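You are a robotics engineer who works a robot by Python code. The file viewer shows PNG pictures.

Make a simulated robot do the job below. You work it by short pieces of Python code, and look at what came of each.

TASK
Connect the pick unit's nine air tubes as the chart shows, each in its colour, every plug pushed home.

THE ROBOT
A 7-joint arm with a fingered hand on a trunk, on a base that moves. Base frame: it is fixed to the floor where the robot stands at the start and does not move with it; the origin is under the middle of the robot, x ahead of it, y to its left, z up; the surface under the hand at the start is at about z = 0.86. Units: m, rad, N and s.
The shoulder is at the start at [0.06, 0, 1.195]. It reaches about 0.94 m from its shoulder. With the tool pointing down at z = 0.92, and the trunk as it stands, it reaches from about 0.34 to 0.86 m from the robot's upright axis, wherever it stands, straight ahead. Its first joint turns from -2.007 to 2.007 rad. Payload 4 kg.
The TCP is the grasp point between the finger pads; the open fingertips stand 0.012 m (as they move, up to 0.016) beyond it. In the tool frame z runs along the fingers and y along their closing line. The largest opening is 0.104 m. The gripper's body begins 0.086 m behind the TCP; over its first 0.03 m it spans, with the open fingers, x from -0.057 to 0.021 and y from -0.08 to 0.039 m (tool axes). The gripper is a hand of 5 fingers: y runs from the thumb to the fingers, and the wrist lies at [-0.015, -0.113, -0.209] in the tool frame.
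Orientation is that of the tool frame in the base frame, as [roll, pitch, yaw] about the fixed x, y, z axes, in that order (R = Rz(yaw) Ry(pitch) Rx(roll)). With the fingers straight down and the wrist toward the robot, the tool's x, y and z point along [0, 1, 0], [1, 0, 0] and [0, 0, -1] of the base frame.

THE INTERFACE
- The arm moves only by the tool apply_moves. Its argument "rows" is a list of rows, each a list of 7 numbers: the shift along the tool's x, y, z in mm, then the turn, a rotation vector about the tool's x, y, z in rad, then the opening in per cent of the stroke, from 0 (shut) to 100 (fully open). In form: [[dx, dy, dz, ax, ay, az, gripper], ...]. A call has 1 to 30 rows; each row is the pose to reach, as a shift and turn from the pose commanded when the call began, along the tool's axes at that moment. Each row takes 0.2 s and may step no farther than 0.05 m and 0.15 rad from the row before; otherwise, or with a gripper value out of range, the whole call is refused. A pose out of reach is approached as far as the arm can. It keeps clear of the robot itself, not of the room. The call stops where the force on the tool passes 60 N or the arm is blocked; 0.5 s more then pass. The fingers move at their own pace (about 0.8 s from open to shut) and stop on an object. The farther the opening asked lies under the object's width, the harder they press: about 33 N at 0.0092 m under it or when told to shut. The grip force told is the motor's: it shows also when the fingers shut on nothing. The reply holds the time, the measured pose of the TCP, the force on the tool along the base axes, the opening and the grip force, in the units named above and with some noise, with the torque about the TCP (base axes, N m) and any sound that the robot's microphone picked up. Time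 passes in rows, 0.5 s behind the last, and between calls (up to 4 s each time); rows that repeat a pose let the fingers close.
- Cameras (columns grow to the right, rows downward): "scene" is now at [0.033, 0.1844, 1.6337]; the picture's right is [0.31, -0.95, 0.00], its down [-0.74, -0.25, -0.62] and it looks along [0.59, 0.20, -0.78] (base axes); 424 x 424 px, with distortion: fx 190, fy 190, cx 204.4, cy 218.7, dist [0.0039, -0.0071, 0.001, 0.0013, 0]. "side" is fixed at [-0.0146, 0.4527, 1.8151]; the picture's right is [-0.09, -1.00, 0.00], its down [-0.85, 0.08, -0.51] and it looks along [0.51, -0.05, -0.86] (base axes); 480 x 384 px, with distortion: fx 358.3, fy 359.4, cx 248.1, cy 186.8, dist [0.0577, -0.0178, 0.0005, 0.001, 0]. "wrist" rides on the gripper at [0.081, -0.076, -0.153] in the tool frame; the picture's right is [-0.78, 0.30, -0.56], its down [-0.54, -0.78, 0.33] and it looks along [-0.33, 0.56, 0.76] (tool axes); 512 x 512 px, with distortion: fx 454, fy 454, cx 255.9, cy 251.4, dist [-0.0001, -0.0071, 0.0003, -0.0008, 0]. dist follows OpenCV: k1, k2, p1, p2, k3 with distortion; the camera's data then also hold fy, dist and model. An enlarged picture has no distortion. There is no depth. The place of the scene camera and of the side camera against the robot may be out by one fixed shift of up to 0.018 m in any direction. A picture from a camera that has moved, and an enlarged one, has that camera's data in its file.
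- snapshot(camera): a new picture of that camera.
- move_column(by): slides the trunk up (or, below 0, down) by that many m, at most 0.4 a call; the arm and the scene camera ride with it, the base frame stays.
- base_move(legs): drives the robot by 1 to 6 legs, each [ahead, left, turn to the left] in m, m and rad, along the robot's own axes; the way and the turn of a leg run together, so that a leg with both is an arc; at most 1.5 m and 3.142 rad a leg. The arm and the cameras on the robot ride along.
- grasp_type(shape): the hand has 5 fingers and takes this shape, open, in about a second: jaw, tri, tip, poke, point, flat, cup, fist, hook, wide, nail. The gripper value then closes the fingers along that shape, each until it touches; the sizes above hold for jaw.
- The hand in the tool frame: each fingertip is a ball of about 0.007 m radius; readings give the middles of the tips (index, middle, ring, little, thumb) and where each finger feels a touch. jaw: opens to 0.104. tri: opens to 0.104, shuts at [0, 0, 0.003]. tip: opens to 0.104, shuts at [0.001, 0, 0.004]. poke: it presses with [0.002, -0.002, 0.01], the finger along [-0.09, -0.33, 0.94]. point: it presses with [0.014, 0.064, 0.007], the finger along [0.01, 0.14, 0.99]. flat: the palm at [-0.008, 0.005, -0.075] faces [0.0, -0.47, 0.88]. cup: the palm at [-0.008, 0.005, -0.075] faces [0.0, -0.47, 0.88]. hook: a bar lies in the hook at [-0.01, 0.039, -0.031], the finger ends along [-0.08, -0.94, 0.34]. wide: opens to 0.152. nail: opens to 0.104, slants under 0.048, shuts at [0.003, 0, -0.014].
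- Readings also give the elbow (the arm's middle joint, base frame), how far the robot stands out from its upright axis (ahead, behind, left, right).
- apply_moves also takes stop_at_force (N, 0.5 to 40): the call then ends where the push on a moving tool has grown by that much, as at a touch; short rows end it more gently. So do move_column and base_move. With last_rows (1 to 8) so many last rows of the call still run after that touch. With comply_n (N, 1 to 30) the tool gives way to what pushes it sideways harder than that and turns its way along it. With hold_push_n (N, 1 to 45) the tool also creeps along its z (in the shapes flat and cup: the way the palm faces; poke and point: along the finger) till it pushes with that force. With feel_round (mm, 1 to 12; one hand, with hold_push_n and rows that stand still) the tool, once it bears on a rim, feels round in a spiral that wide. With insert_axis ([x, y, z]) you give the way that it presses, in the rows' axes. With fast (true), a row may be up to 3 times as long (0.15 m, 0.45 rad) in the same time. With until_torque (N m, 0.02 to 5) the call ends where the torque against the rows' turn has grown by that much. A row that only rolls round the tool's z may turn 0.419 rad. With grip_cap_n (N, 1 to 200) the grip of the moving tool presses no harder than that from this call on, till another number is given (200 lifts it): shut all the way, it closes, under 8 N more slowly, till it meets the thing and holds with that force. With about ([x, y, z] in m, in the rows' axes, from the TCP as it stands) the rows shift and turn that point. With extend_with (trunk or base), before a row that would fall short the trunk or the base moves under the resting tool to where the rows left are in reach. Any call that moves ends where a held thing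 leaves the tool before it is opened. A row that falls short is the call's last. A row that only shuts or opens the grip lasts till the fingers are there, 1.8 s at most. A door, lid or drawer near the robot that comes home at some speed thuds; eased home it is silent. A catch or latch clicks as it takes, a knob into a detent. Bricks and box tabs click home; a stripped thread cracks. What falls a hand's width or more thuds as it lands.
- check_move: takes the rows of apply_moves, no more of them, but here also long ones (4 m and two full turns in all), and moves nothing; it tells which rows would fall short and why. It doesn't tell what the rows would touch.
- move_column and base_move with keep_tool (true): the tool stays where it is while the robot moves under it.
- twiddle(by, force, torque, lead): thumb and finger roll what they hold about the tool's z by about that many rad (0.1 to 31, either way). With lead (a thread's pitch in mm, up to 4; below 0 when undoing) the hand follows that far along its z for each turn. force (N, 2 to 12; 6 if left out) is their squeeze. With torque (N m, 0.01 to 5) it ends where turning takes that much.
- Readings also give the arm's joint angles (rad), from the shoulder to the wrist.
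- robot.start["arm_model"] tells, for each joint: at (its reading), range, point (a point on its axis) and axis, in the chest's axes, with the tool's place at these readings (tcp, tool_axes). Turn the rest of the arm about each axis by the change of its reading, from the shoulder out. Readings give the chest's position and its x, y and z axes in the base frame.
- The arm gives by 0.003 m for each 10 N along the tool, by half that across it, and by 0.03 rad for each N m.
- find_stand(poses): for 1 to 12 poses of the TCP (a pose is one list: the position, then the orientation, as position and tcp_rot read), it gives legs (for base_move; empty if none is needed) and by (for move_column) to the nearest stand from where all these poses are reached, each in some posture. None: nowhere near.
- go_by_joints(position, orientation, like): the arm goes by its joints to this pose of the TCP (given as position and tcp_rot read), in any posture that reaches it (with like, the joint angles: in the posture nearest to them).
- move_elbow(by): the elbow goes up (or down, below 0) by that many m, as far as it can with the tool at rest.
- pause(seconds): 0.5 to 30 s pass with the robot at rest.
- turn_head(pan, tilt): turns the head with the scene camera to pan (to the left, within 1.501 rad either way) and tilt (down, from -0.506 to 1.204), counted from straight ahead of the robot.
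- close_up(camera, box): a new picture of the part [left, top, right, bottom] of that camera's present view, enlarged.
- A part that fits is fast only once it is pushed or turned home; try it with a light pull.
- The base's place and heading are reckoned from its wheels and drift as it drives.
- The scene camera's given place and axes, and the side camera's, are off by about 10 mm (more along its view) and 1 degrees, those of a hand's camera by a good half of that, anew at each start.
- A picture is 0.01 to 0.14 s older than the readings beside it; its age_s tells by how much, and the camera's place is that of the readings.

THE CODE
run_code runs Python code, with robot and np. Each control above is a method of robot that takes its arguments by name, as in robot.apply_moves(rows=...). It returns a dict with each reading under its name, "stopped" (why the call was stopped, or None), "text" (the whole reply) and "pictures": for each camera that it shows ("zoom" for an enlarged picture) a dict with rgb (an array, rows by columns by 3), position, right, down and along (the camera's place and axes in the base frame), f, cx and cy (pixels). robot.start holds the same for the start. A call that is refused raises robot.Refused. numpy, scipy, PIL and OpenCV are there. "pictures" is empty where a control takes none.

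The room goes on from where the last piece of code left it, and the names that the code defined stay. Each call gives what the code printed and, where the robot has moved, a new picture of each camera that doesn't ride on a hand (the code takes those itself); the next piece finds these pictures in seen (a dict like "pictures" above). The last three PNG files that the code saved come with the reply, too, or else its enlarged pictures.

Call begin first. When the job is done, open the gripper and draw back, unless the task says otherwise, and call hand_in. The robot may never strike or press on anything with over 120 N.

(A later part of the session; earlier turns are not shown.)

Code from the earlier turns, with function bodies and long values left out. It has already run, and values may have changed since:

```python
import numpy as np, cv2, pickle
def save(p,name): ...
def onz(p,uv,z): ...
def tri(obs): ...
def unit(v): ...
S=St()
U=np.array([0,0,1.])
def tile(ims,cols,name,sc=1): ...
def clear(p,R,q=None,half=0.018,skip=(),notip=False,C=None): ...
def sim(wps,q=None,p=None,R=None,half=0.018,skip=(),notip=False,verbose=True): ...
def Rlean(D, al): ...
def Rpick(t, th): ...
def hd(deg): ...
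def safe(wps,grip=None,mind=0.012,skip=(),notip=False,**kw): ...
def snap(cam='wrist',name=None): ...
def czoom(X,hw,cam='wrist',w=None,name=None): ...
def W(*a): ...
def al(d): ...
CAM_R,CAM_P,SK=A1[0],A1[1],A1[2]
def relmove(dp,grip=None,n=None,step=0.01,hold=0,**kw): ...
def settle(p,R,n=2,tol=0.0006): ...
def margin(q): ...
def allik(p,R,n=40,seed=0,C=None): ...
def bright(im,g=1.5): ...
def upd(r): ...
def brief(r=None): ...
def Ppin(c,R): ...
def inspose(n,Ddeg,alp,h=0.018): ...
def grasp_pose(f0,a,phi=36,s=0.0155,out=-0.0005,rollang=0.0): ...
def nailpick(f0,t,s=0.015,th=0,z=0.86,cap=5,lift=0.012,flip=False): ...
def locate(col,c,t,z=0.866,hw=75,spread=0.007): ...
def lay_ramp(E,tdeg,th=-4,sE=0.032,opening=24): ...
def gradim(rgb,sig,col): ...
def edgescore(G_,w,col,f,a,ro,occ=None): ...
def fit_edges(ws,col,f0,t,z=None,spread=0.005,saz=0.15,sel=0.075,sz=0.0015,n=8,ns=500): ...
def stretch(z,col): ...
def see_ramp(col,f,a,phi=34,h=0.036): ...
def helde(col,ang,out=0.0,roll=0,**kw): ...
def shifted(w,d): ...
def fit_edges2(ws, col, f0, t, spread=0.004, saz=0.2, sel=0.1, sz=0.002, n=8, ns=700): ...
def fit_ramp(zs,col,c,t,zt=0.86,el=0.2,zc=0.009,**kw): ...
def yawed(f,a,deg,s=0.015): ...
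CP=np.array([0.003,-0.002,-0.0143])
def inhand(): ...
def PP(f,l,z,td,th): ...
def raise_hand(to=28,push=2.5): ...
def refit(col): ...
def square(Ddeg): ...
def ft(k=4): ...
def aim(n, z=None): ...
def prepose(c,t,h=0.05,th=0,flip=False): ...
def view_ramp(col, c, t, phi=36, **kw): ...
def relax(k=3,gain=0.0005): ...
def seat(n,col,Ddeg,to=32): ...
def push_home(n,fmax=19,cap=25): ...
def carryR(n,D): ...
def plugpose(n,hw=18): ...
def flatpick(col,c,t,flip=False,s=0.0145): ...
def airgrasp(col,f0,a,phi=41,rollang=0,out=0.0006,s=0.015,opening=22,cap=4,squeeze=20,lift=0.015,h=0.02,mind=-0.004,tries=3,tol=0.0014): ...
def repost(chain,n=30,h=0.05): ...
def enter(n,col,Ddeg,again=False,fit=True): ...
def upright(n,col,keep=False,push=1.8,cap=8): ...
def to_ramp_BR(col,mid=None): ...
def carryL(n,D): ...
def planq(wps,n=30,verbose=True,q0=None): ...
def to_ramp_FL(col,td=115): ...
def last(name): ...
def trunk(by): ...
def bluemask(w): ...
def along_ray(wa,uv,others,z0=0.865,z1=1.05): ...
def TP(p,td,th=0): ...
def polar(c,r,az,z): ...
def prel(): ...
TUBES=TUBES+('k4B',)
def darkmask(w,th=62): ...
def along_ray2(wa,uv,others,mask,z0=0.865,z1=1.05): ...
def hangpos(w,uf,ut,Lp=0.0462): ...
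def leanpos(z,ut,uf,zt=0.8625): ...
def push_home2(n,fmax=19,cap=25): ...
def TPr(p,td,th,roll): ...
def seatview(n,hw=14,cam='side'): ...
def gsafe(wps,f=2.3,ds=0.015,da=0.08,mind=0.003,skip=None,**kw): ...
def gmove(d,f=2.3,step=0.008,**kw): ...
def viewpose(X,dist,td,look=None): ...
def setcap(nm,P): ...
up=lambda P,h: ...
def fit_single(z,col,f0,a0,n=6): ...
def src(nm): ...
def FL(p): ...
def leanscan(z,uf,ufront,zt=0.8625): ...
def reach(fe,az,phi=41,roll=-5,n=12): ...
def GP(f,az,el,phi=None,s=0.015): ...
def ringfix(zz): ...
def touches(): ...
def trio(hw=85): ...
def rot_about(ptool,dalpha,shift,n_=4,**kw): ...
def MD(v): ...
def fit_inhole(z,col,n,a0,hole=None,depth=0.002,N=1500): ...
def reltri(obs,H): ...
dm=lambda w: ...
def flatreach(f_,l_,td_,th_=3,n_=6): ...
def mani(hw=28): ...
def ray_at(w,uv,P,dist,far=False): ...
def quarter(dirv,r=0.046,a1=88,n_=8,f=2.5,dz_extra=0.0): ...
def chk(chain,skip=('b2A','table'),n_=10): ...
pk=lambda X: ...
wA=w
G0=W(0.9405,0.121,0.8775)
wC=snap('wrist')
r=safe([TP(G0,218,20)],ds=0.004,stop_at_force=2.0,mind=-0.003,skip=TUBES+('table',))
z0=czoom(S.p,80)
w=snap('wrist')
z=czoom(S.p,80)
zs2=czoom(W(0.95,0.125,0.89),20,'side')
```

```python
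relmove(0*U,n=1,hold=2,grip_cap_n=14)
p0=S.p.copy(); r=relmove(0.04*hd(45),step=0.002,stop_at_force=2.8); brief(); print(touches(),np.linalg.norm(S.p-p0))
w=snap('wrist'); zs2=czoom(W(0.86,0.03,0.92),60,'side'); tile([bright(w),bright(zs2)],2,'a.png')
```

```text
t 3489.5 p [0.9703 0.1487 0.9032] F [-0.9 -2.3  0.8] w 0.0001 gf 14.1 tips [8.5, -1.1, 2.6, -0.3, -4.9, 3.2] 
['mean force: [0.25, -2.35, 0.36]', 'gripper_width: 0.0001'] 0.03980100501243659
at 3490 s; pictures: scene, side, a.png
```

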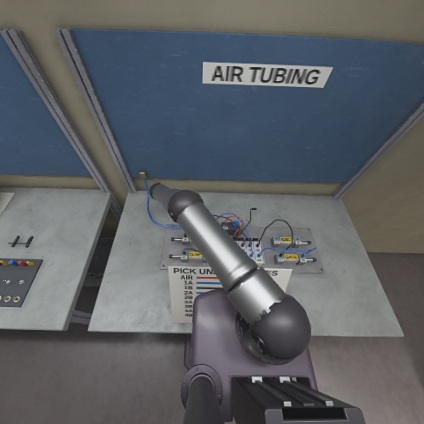

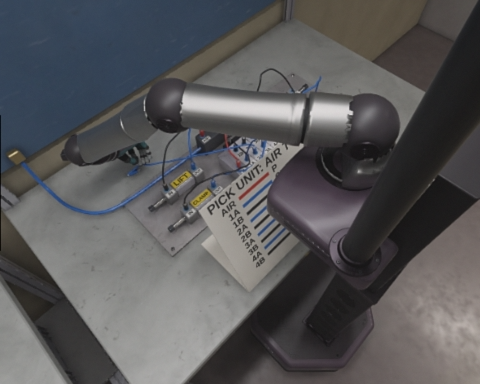

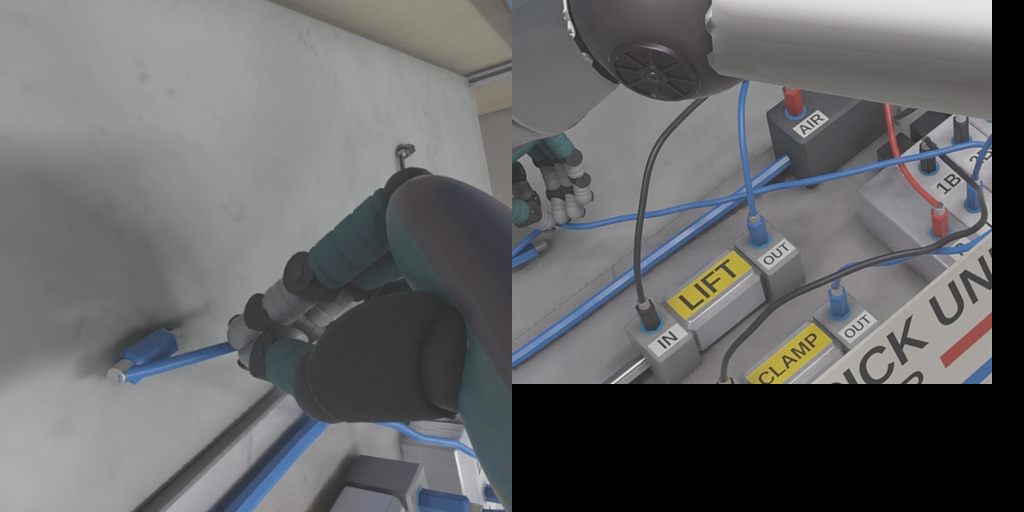

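```python
def over(hw=62,X=W(0.86,-0.04,1.0)):
    return [bright(czoom(X,hw,'side')),bright(czoom(X,hw*0.72,'scene'))]
relmove(-0.02*hd(45),step=0.005,grip_cap_n=11)
gsafe([TP((0.955,0.10,0.96),218,20)],ds=0.01,f=3); brief()
gsafe([TP((0.965,0.05,1.04),210,18)],ds=0.01,f=3); brief()
w=snap('wrist'); tile(over()+[bright(w)],3,'a.png')
```

```text
t 3494.6 p [0.9539 0.0987 0.9605] F [ 0.1  0.3 -0.2] w 0.0001 gf 11.0 tips [5.5, -0.3, 3.0, -1.7, -3.5, 2.1] 
t 3498.9 p [0.9662 0.0503 1.0392] F [ 0.1 -0.2  0. ] w 0.0001 gf 11.2 tips [5.5, -0.3, 3.0, -1.7, -3.5, 2.1]
at 3499 s; pictures: scene, side, a.png
```

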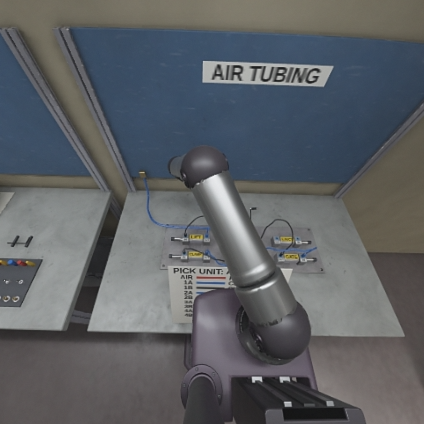

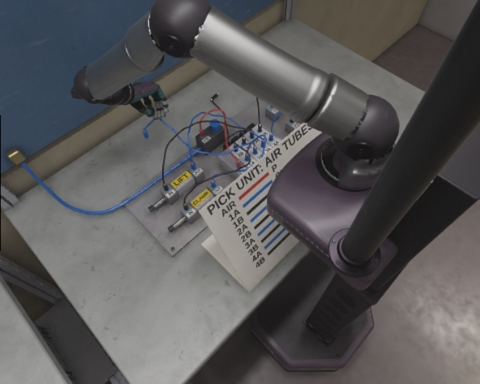

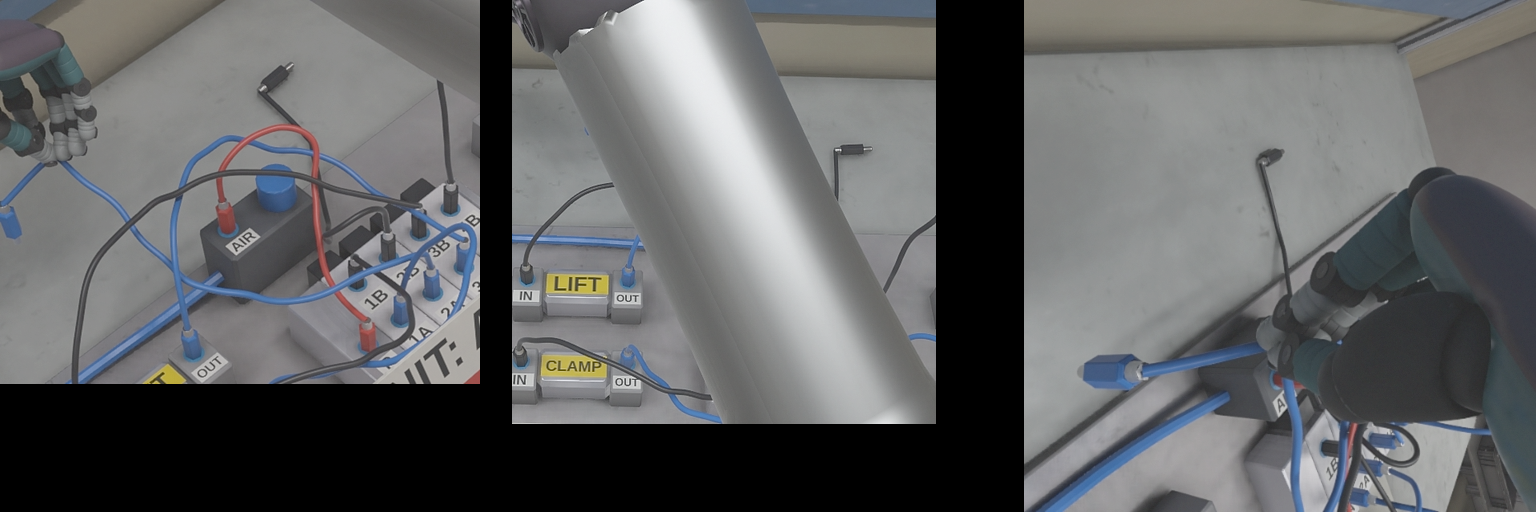

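```python
gsafe([TP((0.96,0.015,1.12),205,18)],ds=0.01,f=3); brief(); i1=over()[0]
gsafe([TP((0.945,-0.02,1.175),198,18)],ds=0.008,f=3); brief(); i2=over()[0]
w=snap('wrist'); tile([i1,i2,bright(w)],3,'a.png')
```

```text
t 3503.2 p [0.9596 0.0152 1.1208] F [ 0.4  0.5 -0.6] w 0.0001 gf 11.0 tips [5.5, -0.3, 3.0, -1.7, -3.5, 2.1] 
t 3506.5 p [ 0.9468 -0.0217  1.176 ] F [0.3 0.5 0. ] w 0.0001 gf 11.3 tips [5.5, -0.3, 3.0, -1.7, -3.5, 2.1]
at 3507 s; pictures: scene, side, a.png
```

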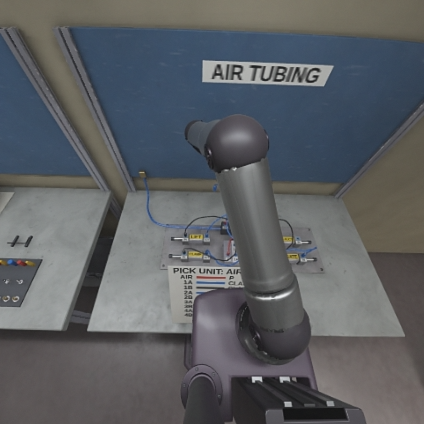

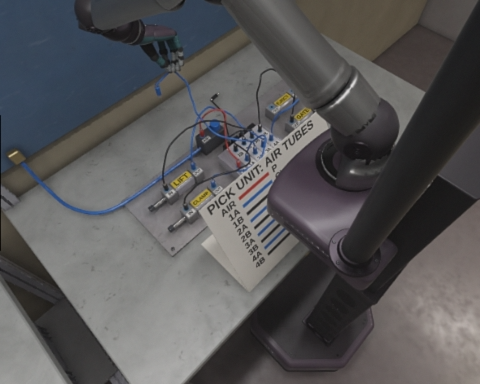

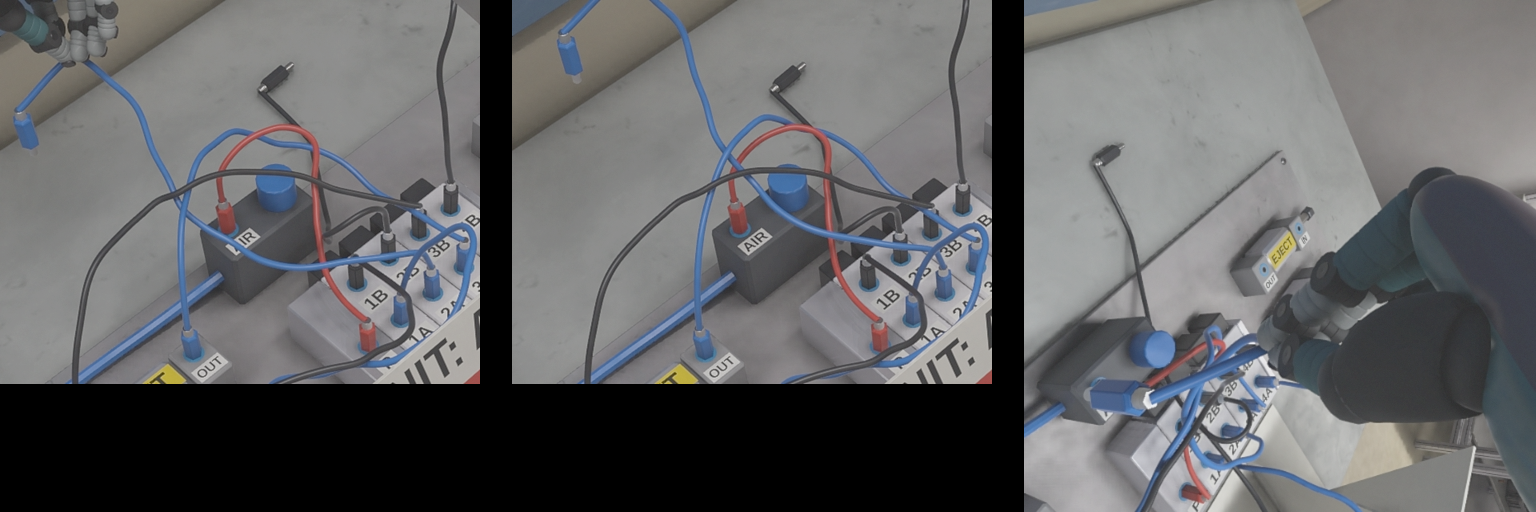

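```python
gsafe([TP((0.925,-0.04,1.22),192,18)],ds=0.006,f=3); brief(); i1=over()[0]
gsafe([TP((0.92,-0.085,1.235),185,18)],ds=0.006,f=3); brief(); i2=over()[0]
w=snap('wrist'); tile([i1,i2,bright(w)],3,'a.png')
```

```text
t 3509.2 p [ 0.9246 -0.0384  1.2196] F [-0.5  0.5 -0.2] w 0.0001 gf 10.8 tips [5.5, -0.3, 3.0, -1.7, -3.5, 2.1] 
t 3511.8 p [ 0.9183 -0.0871  1.232 ] F [-0.3 -0.2 -0.5] w 0.0001 gf 11.0 tips [5.5, -0.3, 3.0, -1.7, -3.5, 2.1]
at 3512 s; pictures: scene, side, a.png
```

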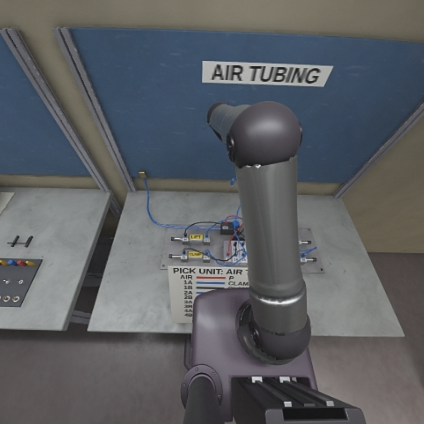

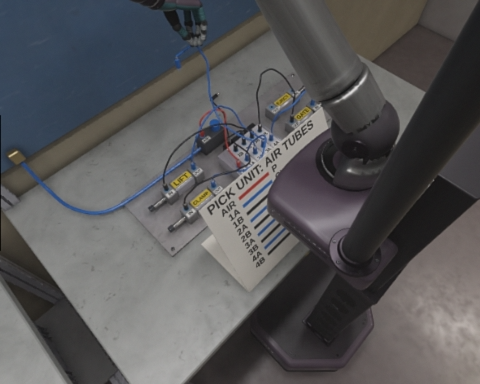

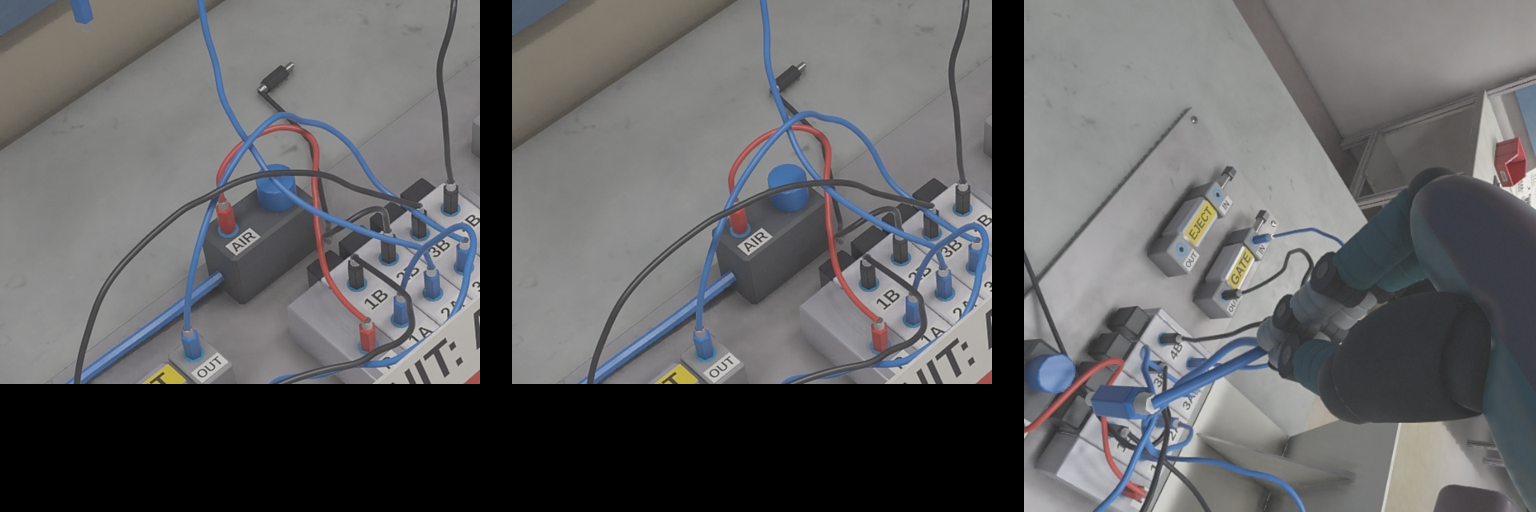

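```python
gsafe([TP((0.925,-0.145,1.228),178,18)],ds=0.006,f=3); brief(); i1=over()[0]
gsafe([TP((0.935,-0.205,1.2),170,18)],ds=0.006,f=3); brief(); i2=over()[0]
w=snap('wrist'); tile([i1,i2,bright(w)],3,'a.png')
```

```text
t 3514.8 p [ 0.928  -0.1456  1.2292] F [0.1 0.  0. ] w 0.0001 gf 11.3 tips [5.5, -0.3, 3.0, -1.7, -3.5, 2.1] 
t 3518.5 p [ 0.9318 -0.2039  1.2   ] F [-0.1 -0.2 -0.6] w 0.0001 gf 11.4 tips [5.5, -0.3, 3.0, -1.7, -3.5, 2.1]
at 3518 s; pictures: scene, side, a.png
```

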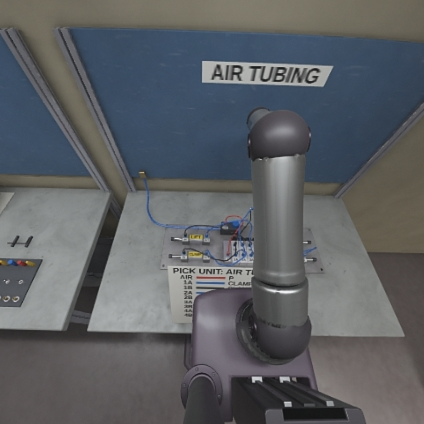

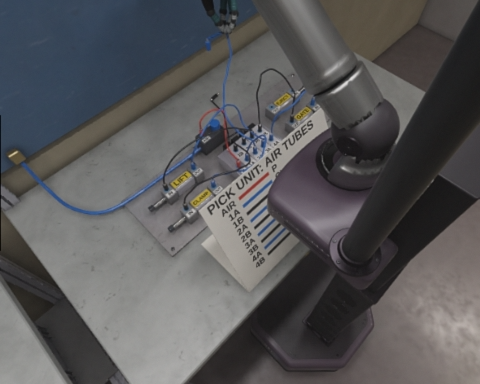

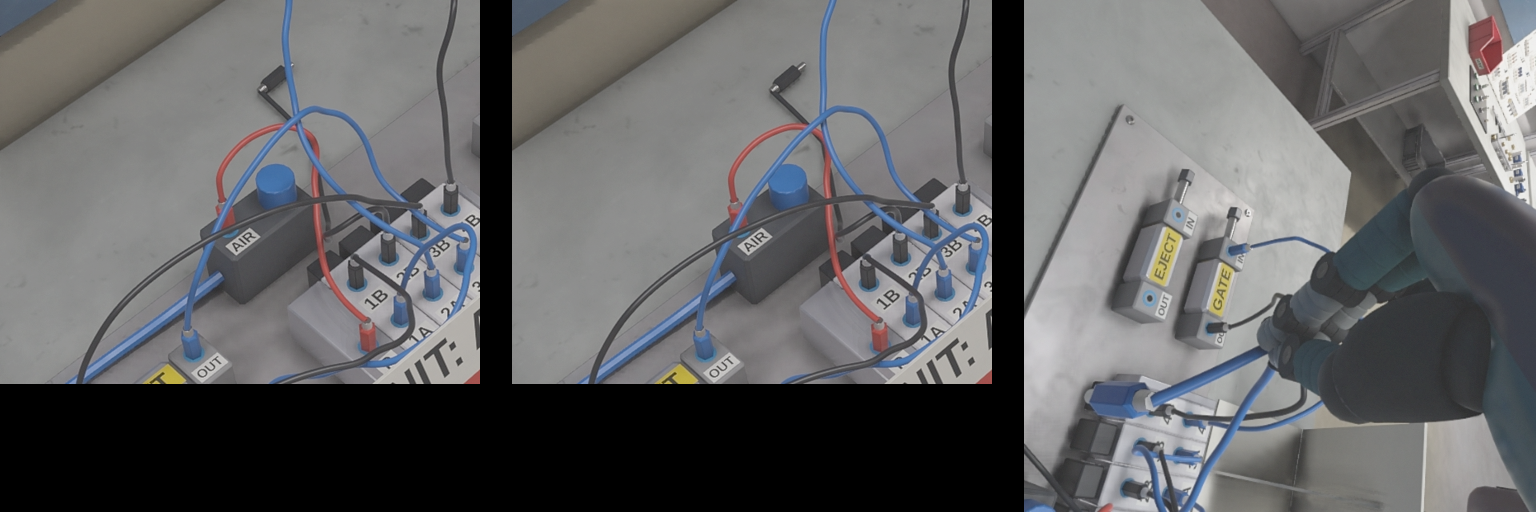

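```python
gsafe([TP((0.95,-0.27,1.13),160,18)],ds=0.008,f=3); brief(); i1=over(X=W(0.86,-0.14,1.0))[0]
gsafe([TP((0.96,-0.32,1.03),150,18)],ds=0.008,f=3); brief(); i2=over(X=W(0.86,-0.14,1.0))[0]
w=snap('wrist'); tile([i1,i2,bright(w)],3,'a.png')
```

```text
t 3523.5 p [ 0.9521 -0.27    1.131 ] F [-0.3 -0.  -0.1] w 0.0001 gf 10.9 tips [5.5, -0.3, 3.0, -1.7, -3.5, 2.1] 
t 3528.4 p [ 0.9603 -0.3189  1.0308] F [-0.8  1.1  0.1] w 0.0001 gf 10.6 tips [5.5, -0.3, 3.0, -1.7, -3.5, 2.1]
at 3529 s; pictures: scene, side, a.png
```

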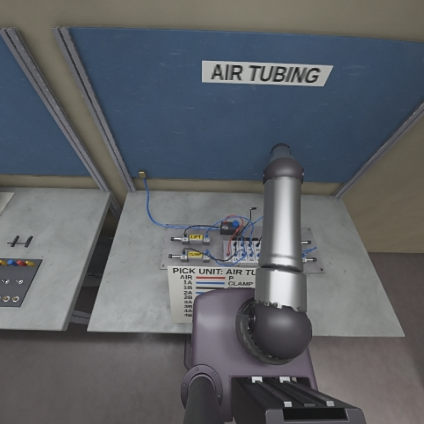

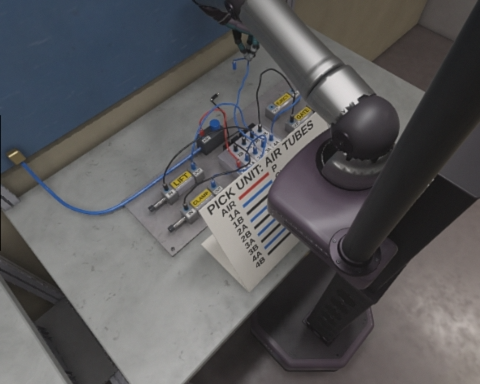

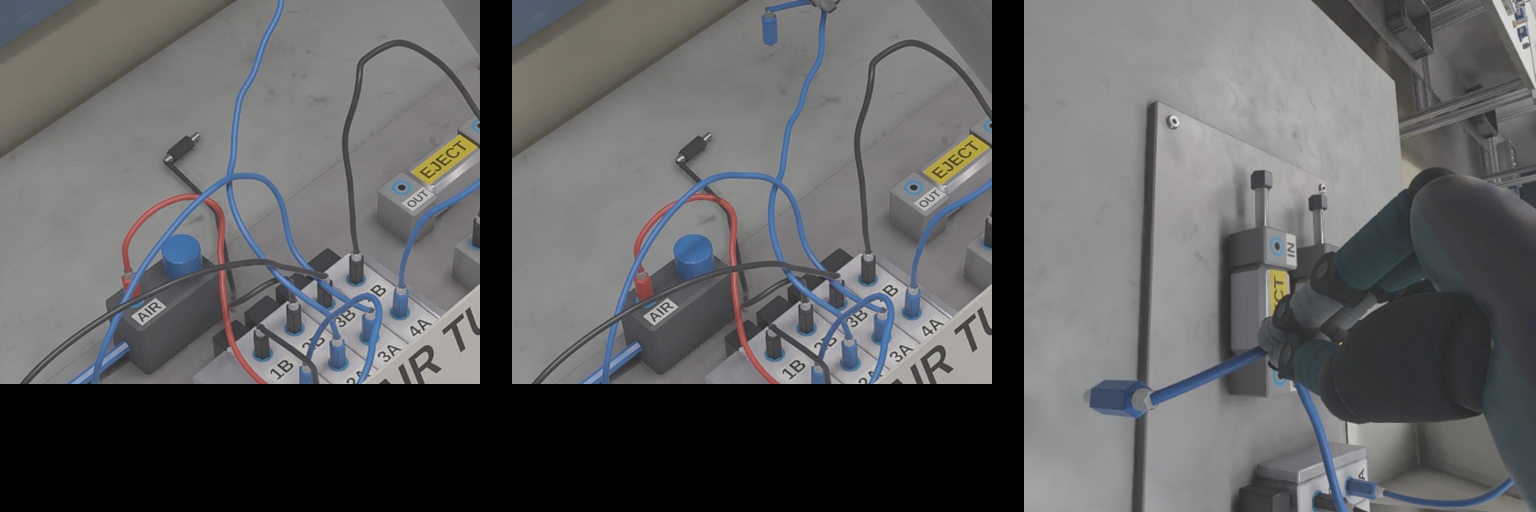

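```python
gsafe([TP((0.945,-0.335,0.96),148,16)],ds=0.008,f=3); brief()
w=snap('wrist'); zs2=czoom(W(0.96,-0.3,0.92),35,'side'); tile([bright(w),bright(zs2),over(X=W(0.86,-0.14,1.0))[0]],3,'a.png')
```

```text
t 3532.3 p [ 0.9459 -0.3356  0.9599] F [0.7 0.5 1.5] w 0.0001 gf 11.1 tips [5.5, -0.3, 3.0, -1.7, -3.5, 2.1]
at 3532 s; pictures: scene, side, a.png
```

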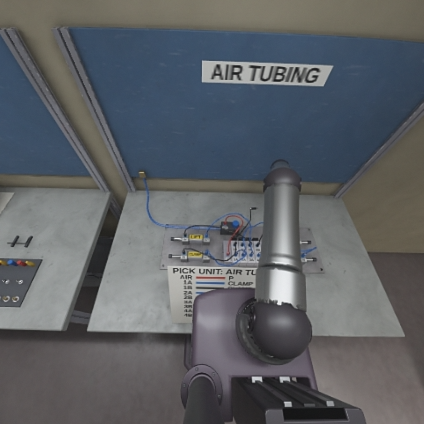

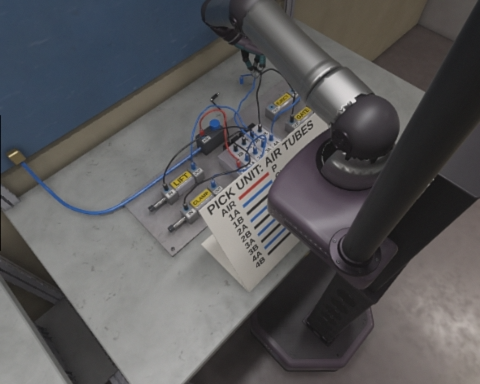

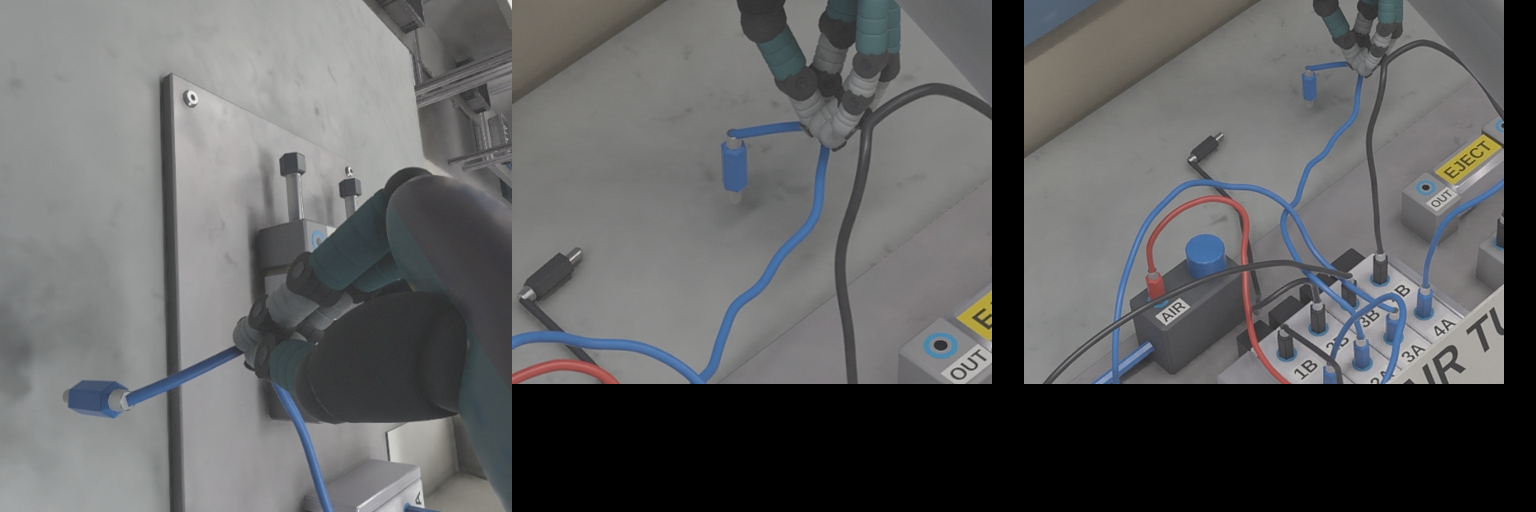

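```python
Xf,_=tri([(w,(126,402)),(zs2,(222,134))]); Xt,_=tri([(w,(64,397)),(zs2,(224,203))]); print(Xf,Xt,_, Xf-S.p)
```

```text
[ 0.9903 -0.3163  0.9277] [ 0.9904 -0.3163  0.8805] [np.float64(2.556608856351618), np.float64(1.9131553804817067)] [ 0.0443  0.0193 -0.0322]
at 3532 s; pictures: none, as the robot has not moved
```

```python
off_t=S.R.T@(Xf-S.p); print(S.q)
for td_,th_ in ((120,5),(125,3),(130,0)):
    R_=TP((0,0,0),td_,th_)[1]; o_=R_@off_t; pA=W(0.995,-0.345,0.912)-o_; pB=W(0.955,-0.322,0.867)-o_
    print(td_,th_,np.round(o_,3),np.round(pB,3),sim([(pA+0.015*U,R_),(pA,R_),(pB,R_)],verbose=False))
```

```text
[ 0.187  1.463 -0.293  0.696 -0.253  1.429  1.848]
120 5 [ 0.051 -0.009 -0.026] [ 0.904 -0.313  0.893] ([(0.0311, 'plate', 'tip'), (0.0312, 'EJECT_OUT', 'knuckle'), (0.033, 'EJECT', 'idx'), (0.0391, 'table', 'tip')], np.float64(7.695799435392901e-06), array([ 0.1738,  1.5056, -0.2972,  0.8347, -0.0988,  1.3297,  2.3648]))
125 3 [ 0.052 -0.005 -0.025] [ 0.903 -0.317  0.892] ([(0.027, 'EJECT_OUT', 'knuckle'), (0.0301, 'plate', 'tip'), (0.0318, 'EJECT', 'knuckle'), (0.0381, 'table', 'tip')], np.float64(4.48248536119741e-06), array([ 0.1405,  1.4788, -0.3179,  0.9148, -0.1346,  1.233 ,  2.341 ]))
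130 0 [ 0.053 -0.001 -0.023] [ 0.902 -0.321  0.89 ] ([(0.0211, 'EJECT_OUT', 'knuckle'), (0.0258, 'EJECT', 'knuckle'), (0.0285, 'plate', 'tip'), (0.0365, 'table', 'tip')], np.float64(2.87937349071315e-06), array([ 0.0989,  1.4508, -0.3439,  1.0102, -0.1739,  1.1119,  2.3397]))
at 3532 s; pictures: none, as the robot has not moved
```

```python
R_=TP((0,0,0),120,5)[1]; o_=R_@off_t; pA=W(0.997,-0.342,0.9075)-o_
gsafe([(pA+0.018*U,R_)],ds=0.008,f=3); brief(); gsafe([(pA,R_)],ds=0.004,f=2.5); zs1=czoom(W(0.96,-0.32,0.89),30,'side')
quarter(hd(155),a1=85,f=2.8); brief(); w=snap('wrist'); zs2=czoom(W(0.94,-0.30,0.89),35,'side'); tile([bright(w),bright(zs1),bright(zs2)],3,'a.png')
```

```text
t 3534.2 p [ 0.9459 -0.3338  0.9522] F [-0.1 -0.2  1.3] w 0.0001 gf 10.5 tips [5.5, -0.3, 3.0, -1.7, -3.5, 2.1] 
t 3539.1 p [ 0.9025 -0.3133  0.8904] F [-0.2  0.5 -0.6] w 0.0001 gf 11.2 tips [5.5, -0.3, 3.0, -1.7, -3.5, 2.1]
at 3539 s; pictures: scene, side, a.png
```

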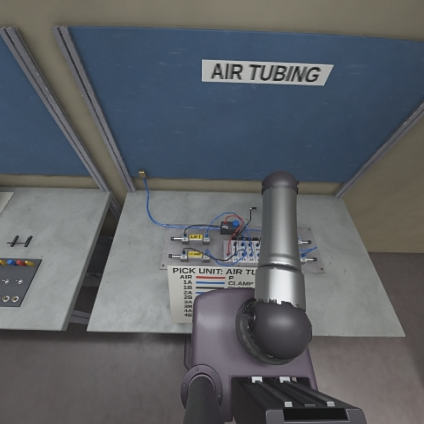

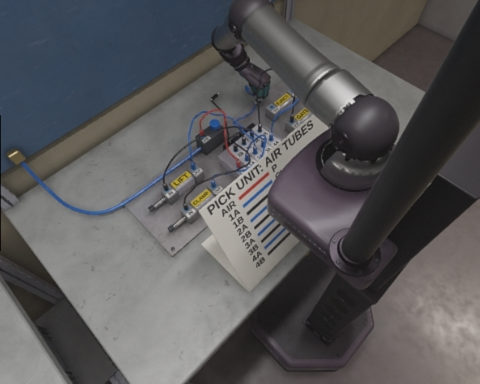

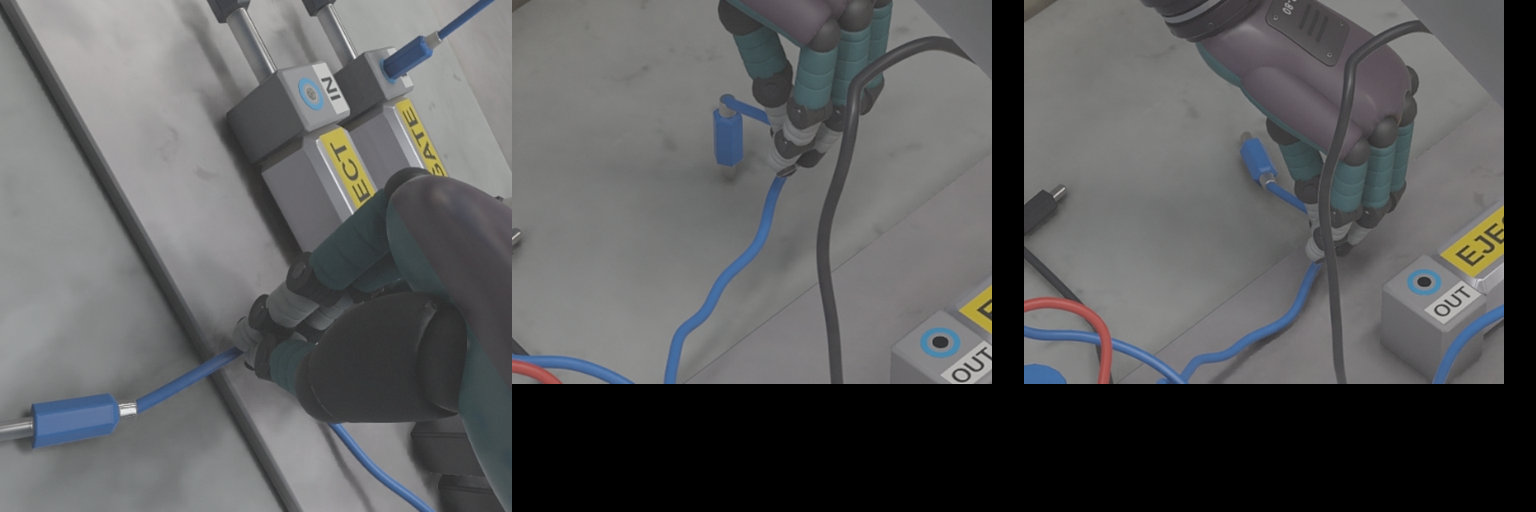

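```python
gmove(0*U,grip=12,n=1,hold=1); gmove(0*U,grip=28,n=1,hold=2); w0=snap('wrist')
gmove(W(0.005,0,0.035),step=0.006,f=2.0); w=snap('wrist'); gmove(W(0.03,-0.01,0.07),step=0.015,f=2.3); w2=snap('wrist')
zs2=czoom(W(0.9,-0.25,0.9),45,'side'); tile([bright(w0),bright(w2),bright(zs2)],3,'a.png')
```

```text
at 3547 s; pictures: scene, side, a.png
```

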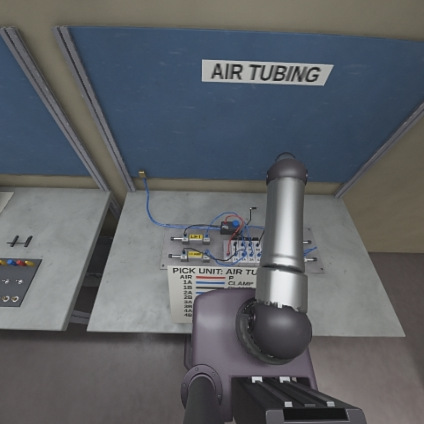

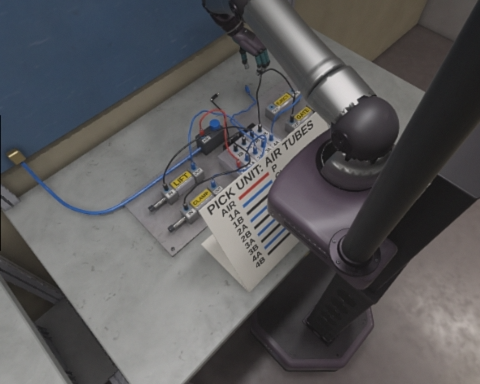

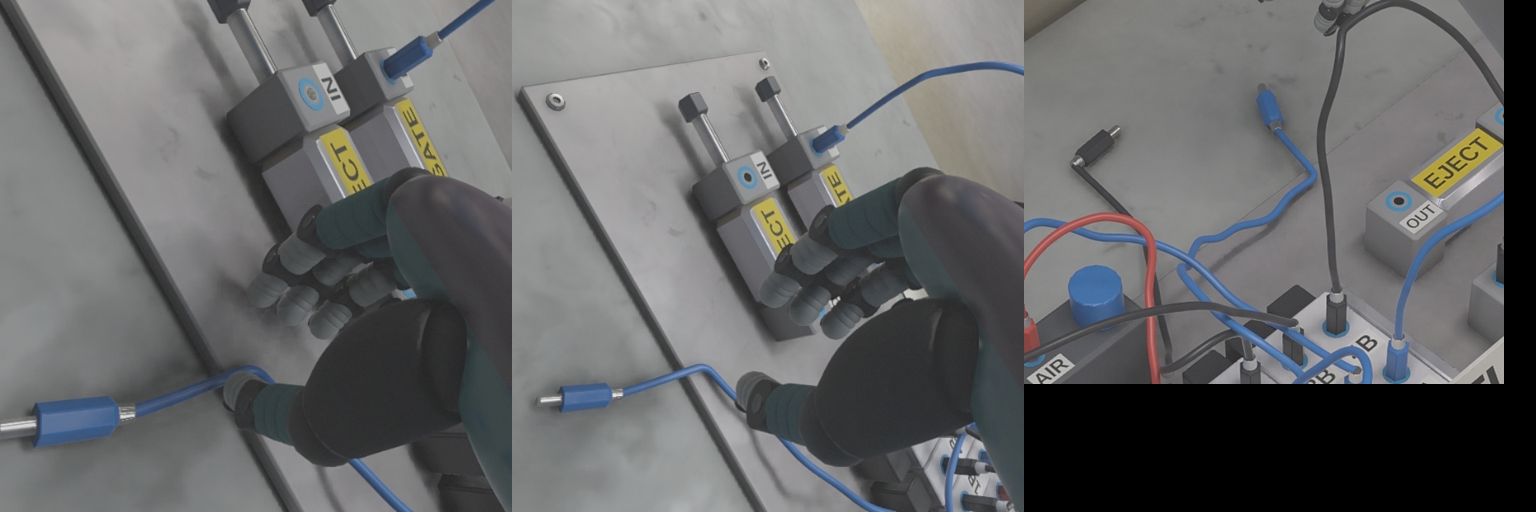

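```python
setcap('b2A',[(0.732,-0.12,0.95),(0.80,-0.13,0.96),(0.88,-0.17,0.93),(0.905,-0.22,0.9),(0.905,-0.31,0.885),(0.955,-0.322,0.866)])
setcap('b4A',[(0.732,-0.192,0.95),(0.725,-0.2,1.02),(0.697,-0.266,1.087),(0.692,-0.32,1.087),(0.715,-0.376,1.055),(0.733,-0.398,1.01),(0.733,-0.397,0.95)])
sk=('b2A','table','plate','k2B')
for l_ in (-0.32,-0.34,-0.36):
    for az_ in (-15,-5,5):
        a_=unit(hd(az_)-0.2*U); f0_=W(0.9165,l_,0.8725)+0.032*a_; pg,Rg,nr=grasp_pose(f0_,a_,phi=41,s=0.015,out=0.0006,rollang=-5)
        qs=allik(pg,Rg,n=8); q=max(qs,key=lambda q:min(margin(q),0.6)-0.2*abs(q[2])); print(l_,az_,np.round(q,2),round(margin(q),2),[(round(d,3),a,b) for d,a,b in clear(pg,Rg,q,0.018,sk,False)[:3]])
for D_ in (-25,-35,-42,-50,-60):
    for al_ in (30,50):
        p_,R_=inspose('EJECT_OUT',D_,al_,0.0) if False else (None,Rlean(hd(D_),al(al_)))
        p_=SK['EJECT_OUT']+0.026*U-R_@CP
        qs=allik(p_,R_,n=8)
        if not qs: print(D_,al_,'none'); continue
        q=max(qs,key=lambda q:min(margin(q),0.6)-0.2*abs(q[2])); print(D_,al_,np.round(q,2),round(margin(q),2),[(round(d,3),a,b) for d,a,b in clear(p_,R_,q,0.012,sk+('EJECT_OUT','EJECT'),False)[:3]])
```

```text
-0.32 -15 [ 0.76  1.42  0.15  1.22 -2.1  -0.68 -0.03] 0.77 [(0.022, 'plugGATE_IN', 'cam'), (0.023, 'b4A', 'cam'), (0.032, 'EJECT', 'cam')]
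-0.32 -5 [ 0.69  1.45  0.03  1.13 -2.12 -0.86 -0.05] 0.74 [(0.019, 'plugGATE_IN', 'cam'), (0.021, 'b4A', 'cam'), (0.026, 'EJECT_IN', 'cam')]
-0.32 5 [ 0.64  1.49 -0.05  1.03 -2.17 -1.01 -0.08] 0.7 [(0.024, 'EJECT_IN', 'cam'), (0.027, 'EJECT', 'cam'), (0.032, 'plugGATE_IN', 'cam')]
-0.34 -15 [ 0.78  1.44  0.14  1.17 -2.14 -0.72  0.01] 0.72 [(0.011, 'plugGATE_IN', 'cam'), (0.013, 'b4A', 'cam'), (0.029, 'EJECT_IN', 'cam')]
-0.34 -5 [ 0.7   1.47  0.    1.07 -2.13 -0.91 -0.03] 0.73 [(0.019, 'plugGATE_IN', 'cam'), (0.02, 'b4A', 'cam'), (0.026, 'EJECT_IN', 'cam')]
-0.34 5 [ 0.66  1.51 -0.07  0.96 -2.18 -1.06 -0.06] 0.68 [(0.027, 'EJECT_IN', 'cam'), (0.034, 'EJECT', 'cam'), (0.037, 'rodE', 'cam')]
-0.36 -15 [ 0.8   1.46  0.12  1.1  -2.18 -0.76  0.05] 0.69 [(0.009, 'plugGATE_IN', 'cam'), (0.01, 'b4A', 'cam'), (0.029, 'EJECT_IN', 'cam')]
-0.36 -5 [ 0.71  1.5  -0.02  1.   -2.15 -0.96 -0.  ] 0.71 [(0.026, 'plugGATE_IN', 'cam'), (0.027, 'b4A', 'cam'), (0.027, 'EJECT_IN', 'cam')]
-0.36 5 [ 0.68  1.54 -0.09  0.88 -2.19 -1.11 -0.04] 0.67 [(0.035, 'EJECT_IN', 'cam'), (0.037, 'rodE', 'cam'), (0.042, 'carriage', 'upper')]
-25 30 [ 0.65  1.43 -0.04  0.99  0.56  1.42 -1.92] 0.59 [(0.05, 'carriage', 'upper'), (0.056, 'k4B', 'cam'), (0.057, 'EJECT_IN', 'thumb')]
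-25 50 [ 0.65  1.71 -0.04  0.51 -2.62 -1.85  1.55] 0.16 [(0.022, 'carriage', 'upper'), (0.054, 'EJECT_IN', 'thumb'), (0.062, 'manif', 'idx')]
-35 30 [ 0.7   1.39 -0.03  1.07  0.64  1.32 -1.87] 0.68 [(0.05, 'k4B', 'cam'), (0.052, 'carriage', 'upper'), (0.055, 'b4A', 'cam')]
-35 50 [ 0.7   1.65 -0.02  0.65 -2.54 -1.73  1.59] 0.27 [(0.03, 'carriage', 'upper'), (0.054, 'EJECT_IN', 'thumb'), (0.058, 'GATE_OUT', 'thumb')]
-42 30 [ 0.73  1.37 -0.01  1.14  0.7   1.25 -1.84] 0.75 [(0.046, 'k4B', 'cam'), (0.048, 'b4A', 'cam'), (0.054, 'carriage', 'upper')]
-42 50 [ 0.74  1.61 -0.01  0.75 -2.49 -1.65  1.62] 0.36 [(0.035, 'carriage', 'upper'), (0.051, 'EJECT_IN', 'knuckle'), (0.055, 'GATE_OUT', 'thumb')]
-50 30 [ 0.77  1.34 -0.    1.22  0.77  1.17 -1.82] 0.84 [(0.041, 'b4A', 'cam'), (0.042, 'k4B', 'cam'), (0.051, 'GATE_OUT', 'thumb')]
-50 50 [ 0.76  1.56 -0.03  0.86  0.75  1.56 -1.52] 0.45 [(0.04, 'carriage', 'upper'), (0.043, 'EJECT_IN', 'knuckle'), (0.051, 'GATE_OUT', 'thumb')]
-60 30 [ 0.81  1.3   0.02  1.32  0.87  1.06 -1.8 ] 0.95 [(0.035, 'b4A', 'cam'), (0.037, 'k4B', 'cam'), (0.045, 'EJECT_IN', 'knuckle')]
-60 50 [ 0.81  1.51 -0.01  0.99  0.84  1.44 -1.51] 0.57 [(0.034, 'EJECT_IN', 'knuckle'), (0.044, 'carriage', 'upper'), (0.048, 'GATE_OUT', 'thumb')]
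at 3547 s; pictures: none, as the robot has not moved
```

```python
pf=onz(w2,(110,391),0.866); pt=onz(w2,(25,402),0.866); t0=unit(pt-pf); c0=pf+0.0215*t0; print(pf,pt,np.degrees(np.arctan2(t0[1],t0[0])))
Rf=Rpick(t0,al(4)); Rr=Rpick(hd(-3),al(-1)); a_=unit(hd(-3)-0.2*U); pg,Rg,nr=grasp_pose(W(0.9165,-0.335,0.8725)+0.032*a_,a_,phi=41,rollang=-5)
Ri=Rlean(hd(-48),al(48)); 
chain=[(Ppin(c0+0.13*U,Rf),Rf),(Ppin(c0,Rf),Rf),(Ppin(W(0.935,-0.335,0.872),Rr),Rr),(pg+0.03*U,Rg),(pg,Rg),(pg+0.08*U,Rg),(SK['EJECT_OUT']+W(0.05,-0.02,0.07),Ri),(SK['EJECT_OUT']+0.026*U-Ri@CP,Ri)]
q_=planq(chain)
if q_ is not None:
    gmove(W(0.01,0,0.08),step=0.02); upd(robot.grasp_type(shape='nail')); relmove(0*U,grip=24,n=1,hold=2)
    repost(chain,h=0.16); print(S.p,S.q)
    gsafe([prepose(c0,t0,h=0.05,th=4)],mind=0.0)
    f0,t0,sc,im=locate('blue',c0,t0); w=snap('wrist'); tile([bright(w),im],2,'a.png')
```

```text
[ 0.955  -0.3192  0.866 ] [ 0.9953 -0.3414  0.866 ] -28.871951471016207
plan q [ 0.92  1.38  0.67  0.98 -0.02  0.94 -1.81] -> [ 0.99  1.6   0.5   0.87  0.18  1.44 -1.33] margin 0.36 clear 0.078 s6 0.74
plan q [ 0.92  1.38  0.67  0.98 -0.02  0.94 -1.81] -> [ 0.99  1.6   0.5   0.87  0.18  1.44 -1.33] margin 0.36 clear 0.078 s6 0.74
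posture [ 0.92  1.38  0.67  0.98 -0.01  0.94 -1.81]
[ 0.9756 -0.3303  0.9826] [ 0.916  1.382  0.667  0.981 -0.014  0.935 -1.813]
lying [ 0.9848 -0.3362  0.866 ] az -30.6 score 0.84
at 3571 s; pictures: scene, side, a.png
```

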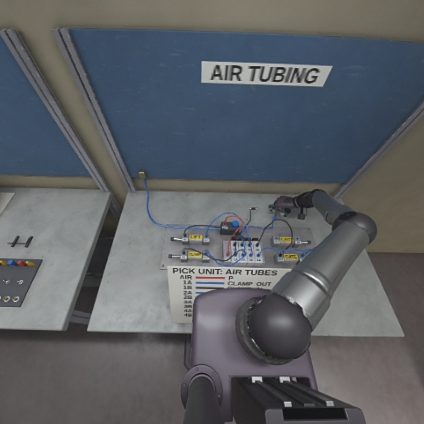

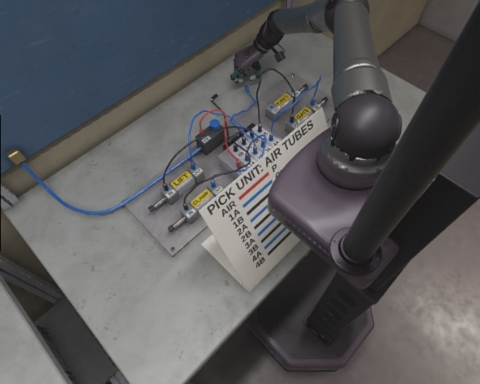

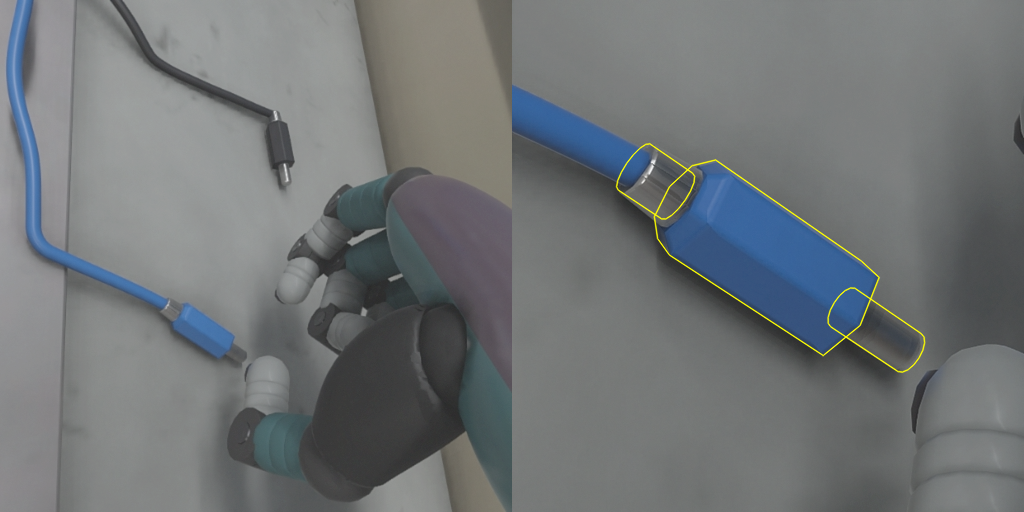

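```python
ze=czoom(W(0.916,-0.335,0.868),40); save(bright(ze),'b.png')
print([onz(w,uv,0.868) for uv in [(68,200),(64,300),(60,420)]])
nailpick(f0,t0,s=0.015,th=4,cap=5,lift=0.016)
im=helde('blue',4); print(inhand()[:2]); save(im,'a.png')
```

```text
[array([ 0.9155, -0.2805,  0.868 ]), array([ 0.9151, -0.3195,  0.868 ]), array([ 0.915, -0.36 ,  0.868])]
STOPPED stopped in row 9: touch
t 3579.3 p [ 0.9738 -0.3296  0.8533] F [-0.3 -0.2  3.4] w 0.0083 gf 4.8 tips [3.9, 9.7, -13.5, 3.1, -12.7, -14.2] i[5, 7, -11] t[3, -8, -14]
t 3580.5 p [ 0.974  -0.3319  0.8692] F [-0.3 -0.4  0. ] w 0.0077 gf 4.6 tips [3.9, 10.3, -13.0, 3.1, -12.7, -14.2] i[4, 5, -15] t[4, -8, -14]
held: angle 8.2 yaw 0.9 out -1.3 y 0.6 front 16.5 roll -13 score 0.58 tip [-25.4  -1.  -11.5]
(-0.0012859863762842742, 0.016475347404863994)
at 3580 s; pictures: scene, side, b.png, a.png
```

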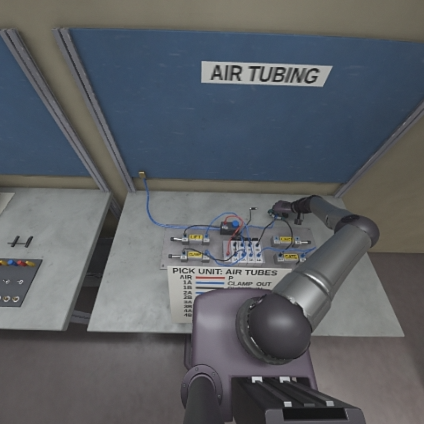

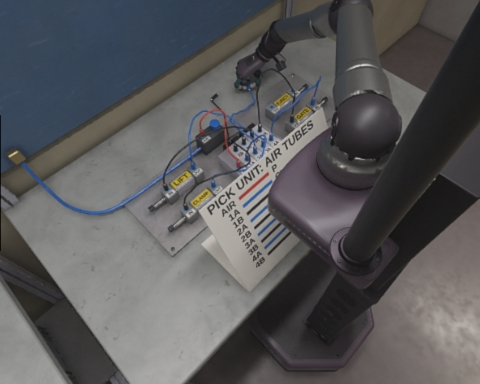

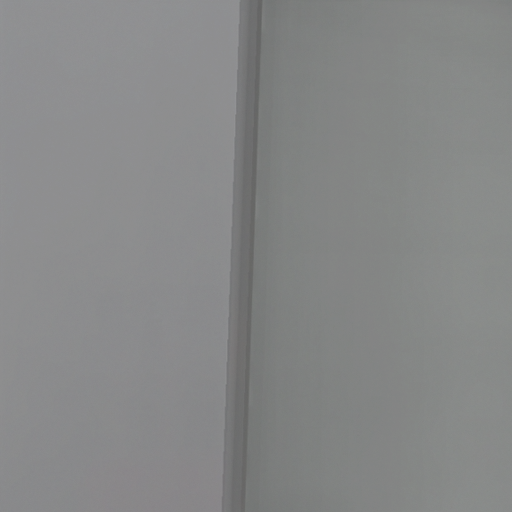

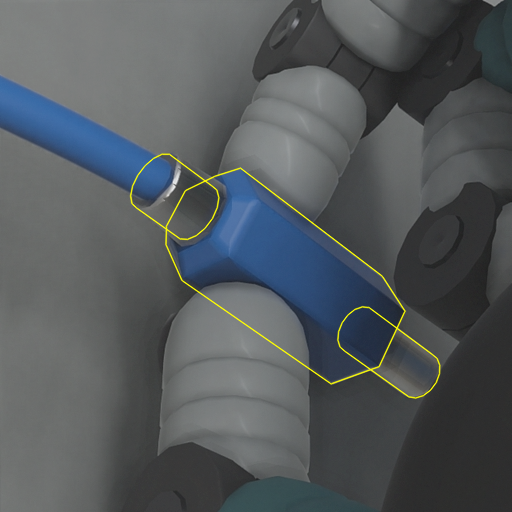

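```python
Eo=onz(ze,(253,256),0.8665); print(Eo,onz(ze,(231,256),0.868))
Eb=W(Eo[0]-0.0012,-0.338,0.8725)
f_,a_=lay_ramp(Eb,-4,th=2)
f1,a1,fl,ims=see_ramp('blue',f_,a_,phi=41); tile(ims,2,'a.png')
```

```text
[ 0.9163 -0.3348  0.8665] [ 0.9147 -0.335   0.868 ]
STOPPED stopped in row 11: touch
t 3588.4 p [ 0.9332 -0.3355  0.8542] F [0.1 0.6 0.5] w 0.0088 gf 4.8 tips [4.1, 9.2, -14.8, 3.0, -13.9, -15.3] i[4, 4, -16] t[3, -8, -16]
ferrule at [ 0.9144 -0.3358  0.8714]
ramp f [ 0.9471 -0.3507  0.8658] az -33.1 el -10.4 mid z 0.8686 flat -15 score 0.77 shift [0.6 0.1]
at 3594 s; pictures: scene, side, a.png
```

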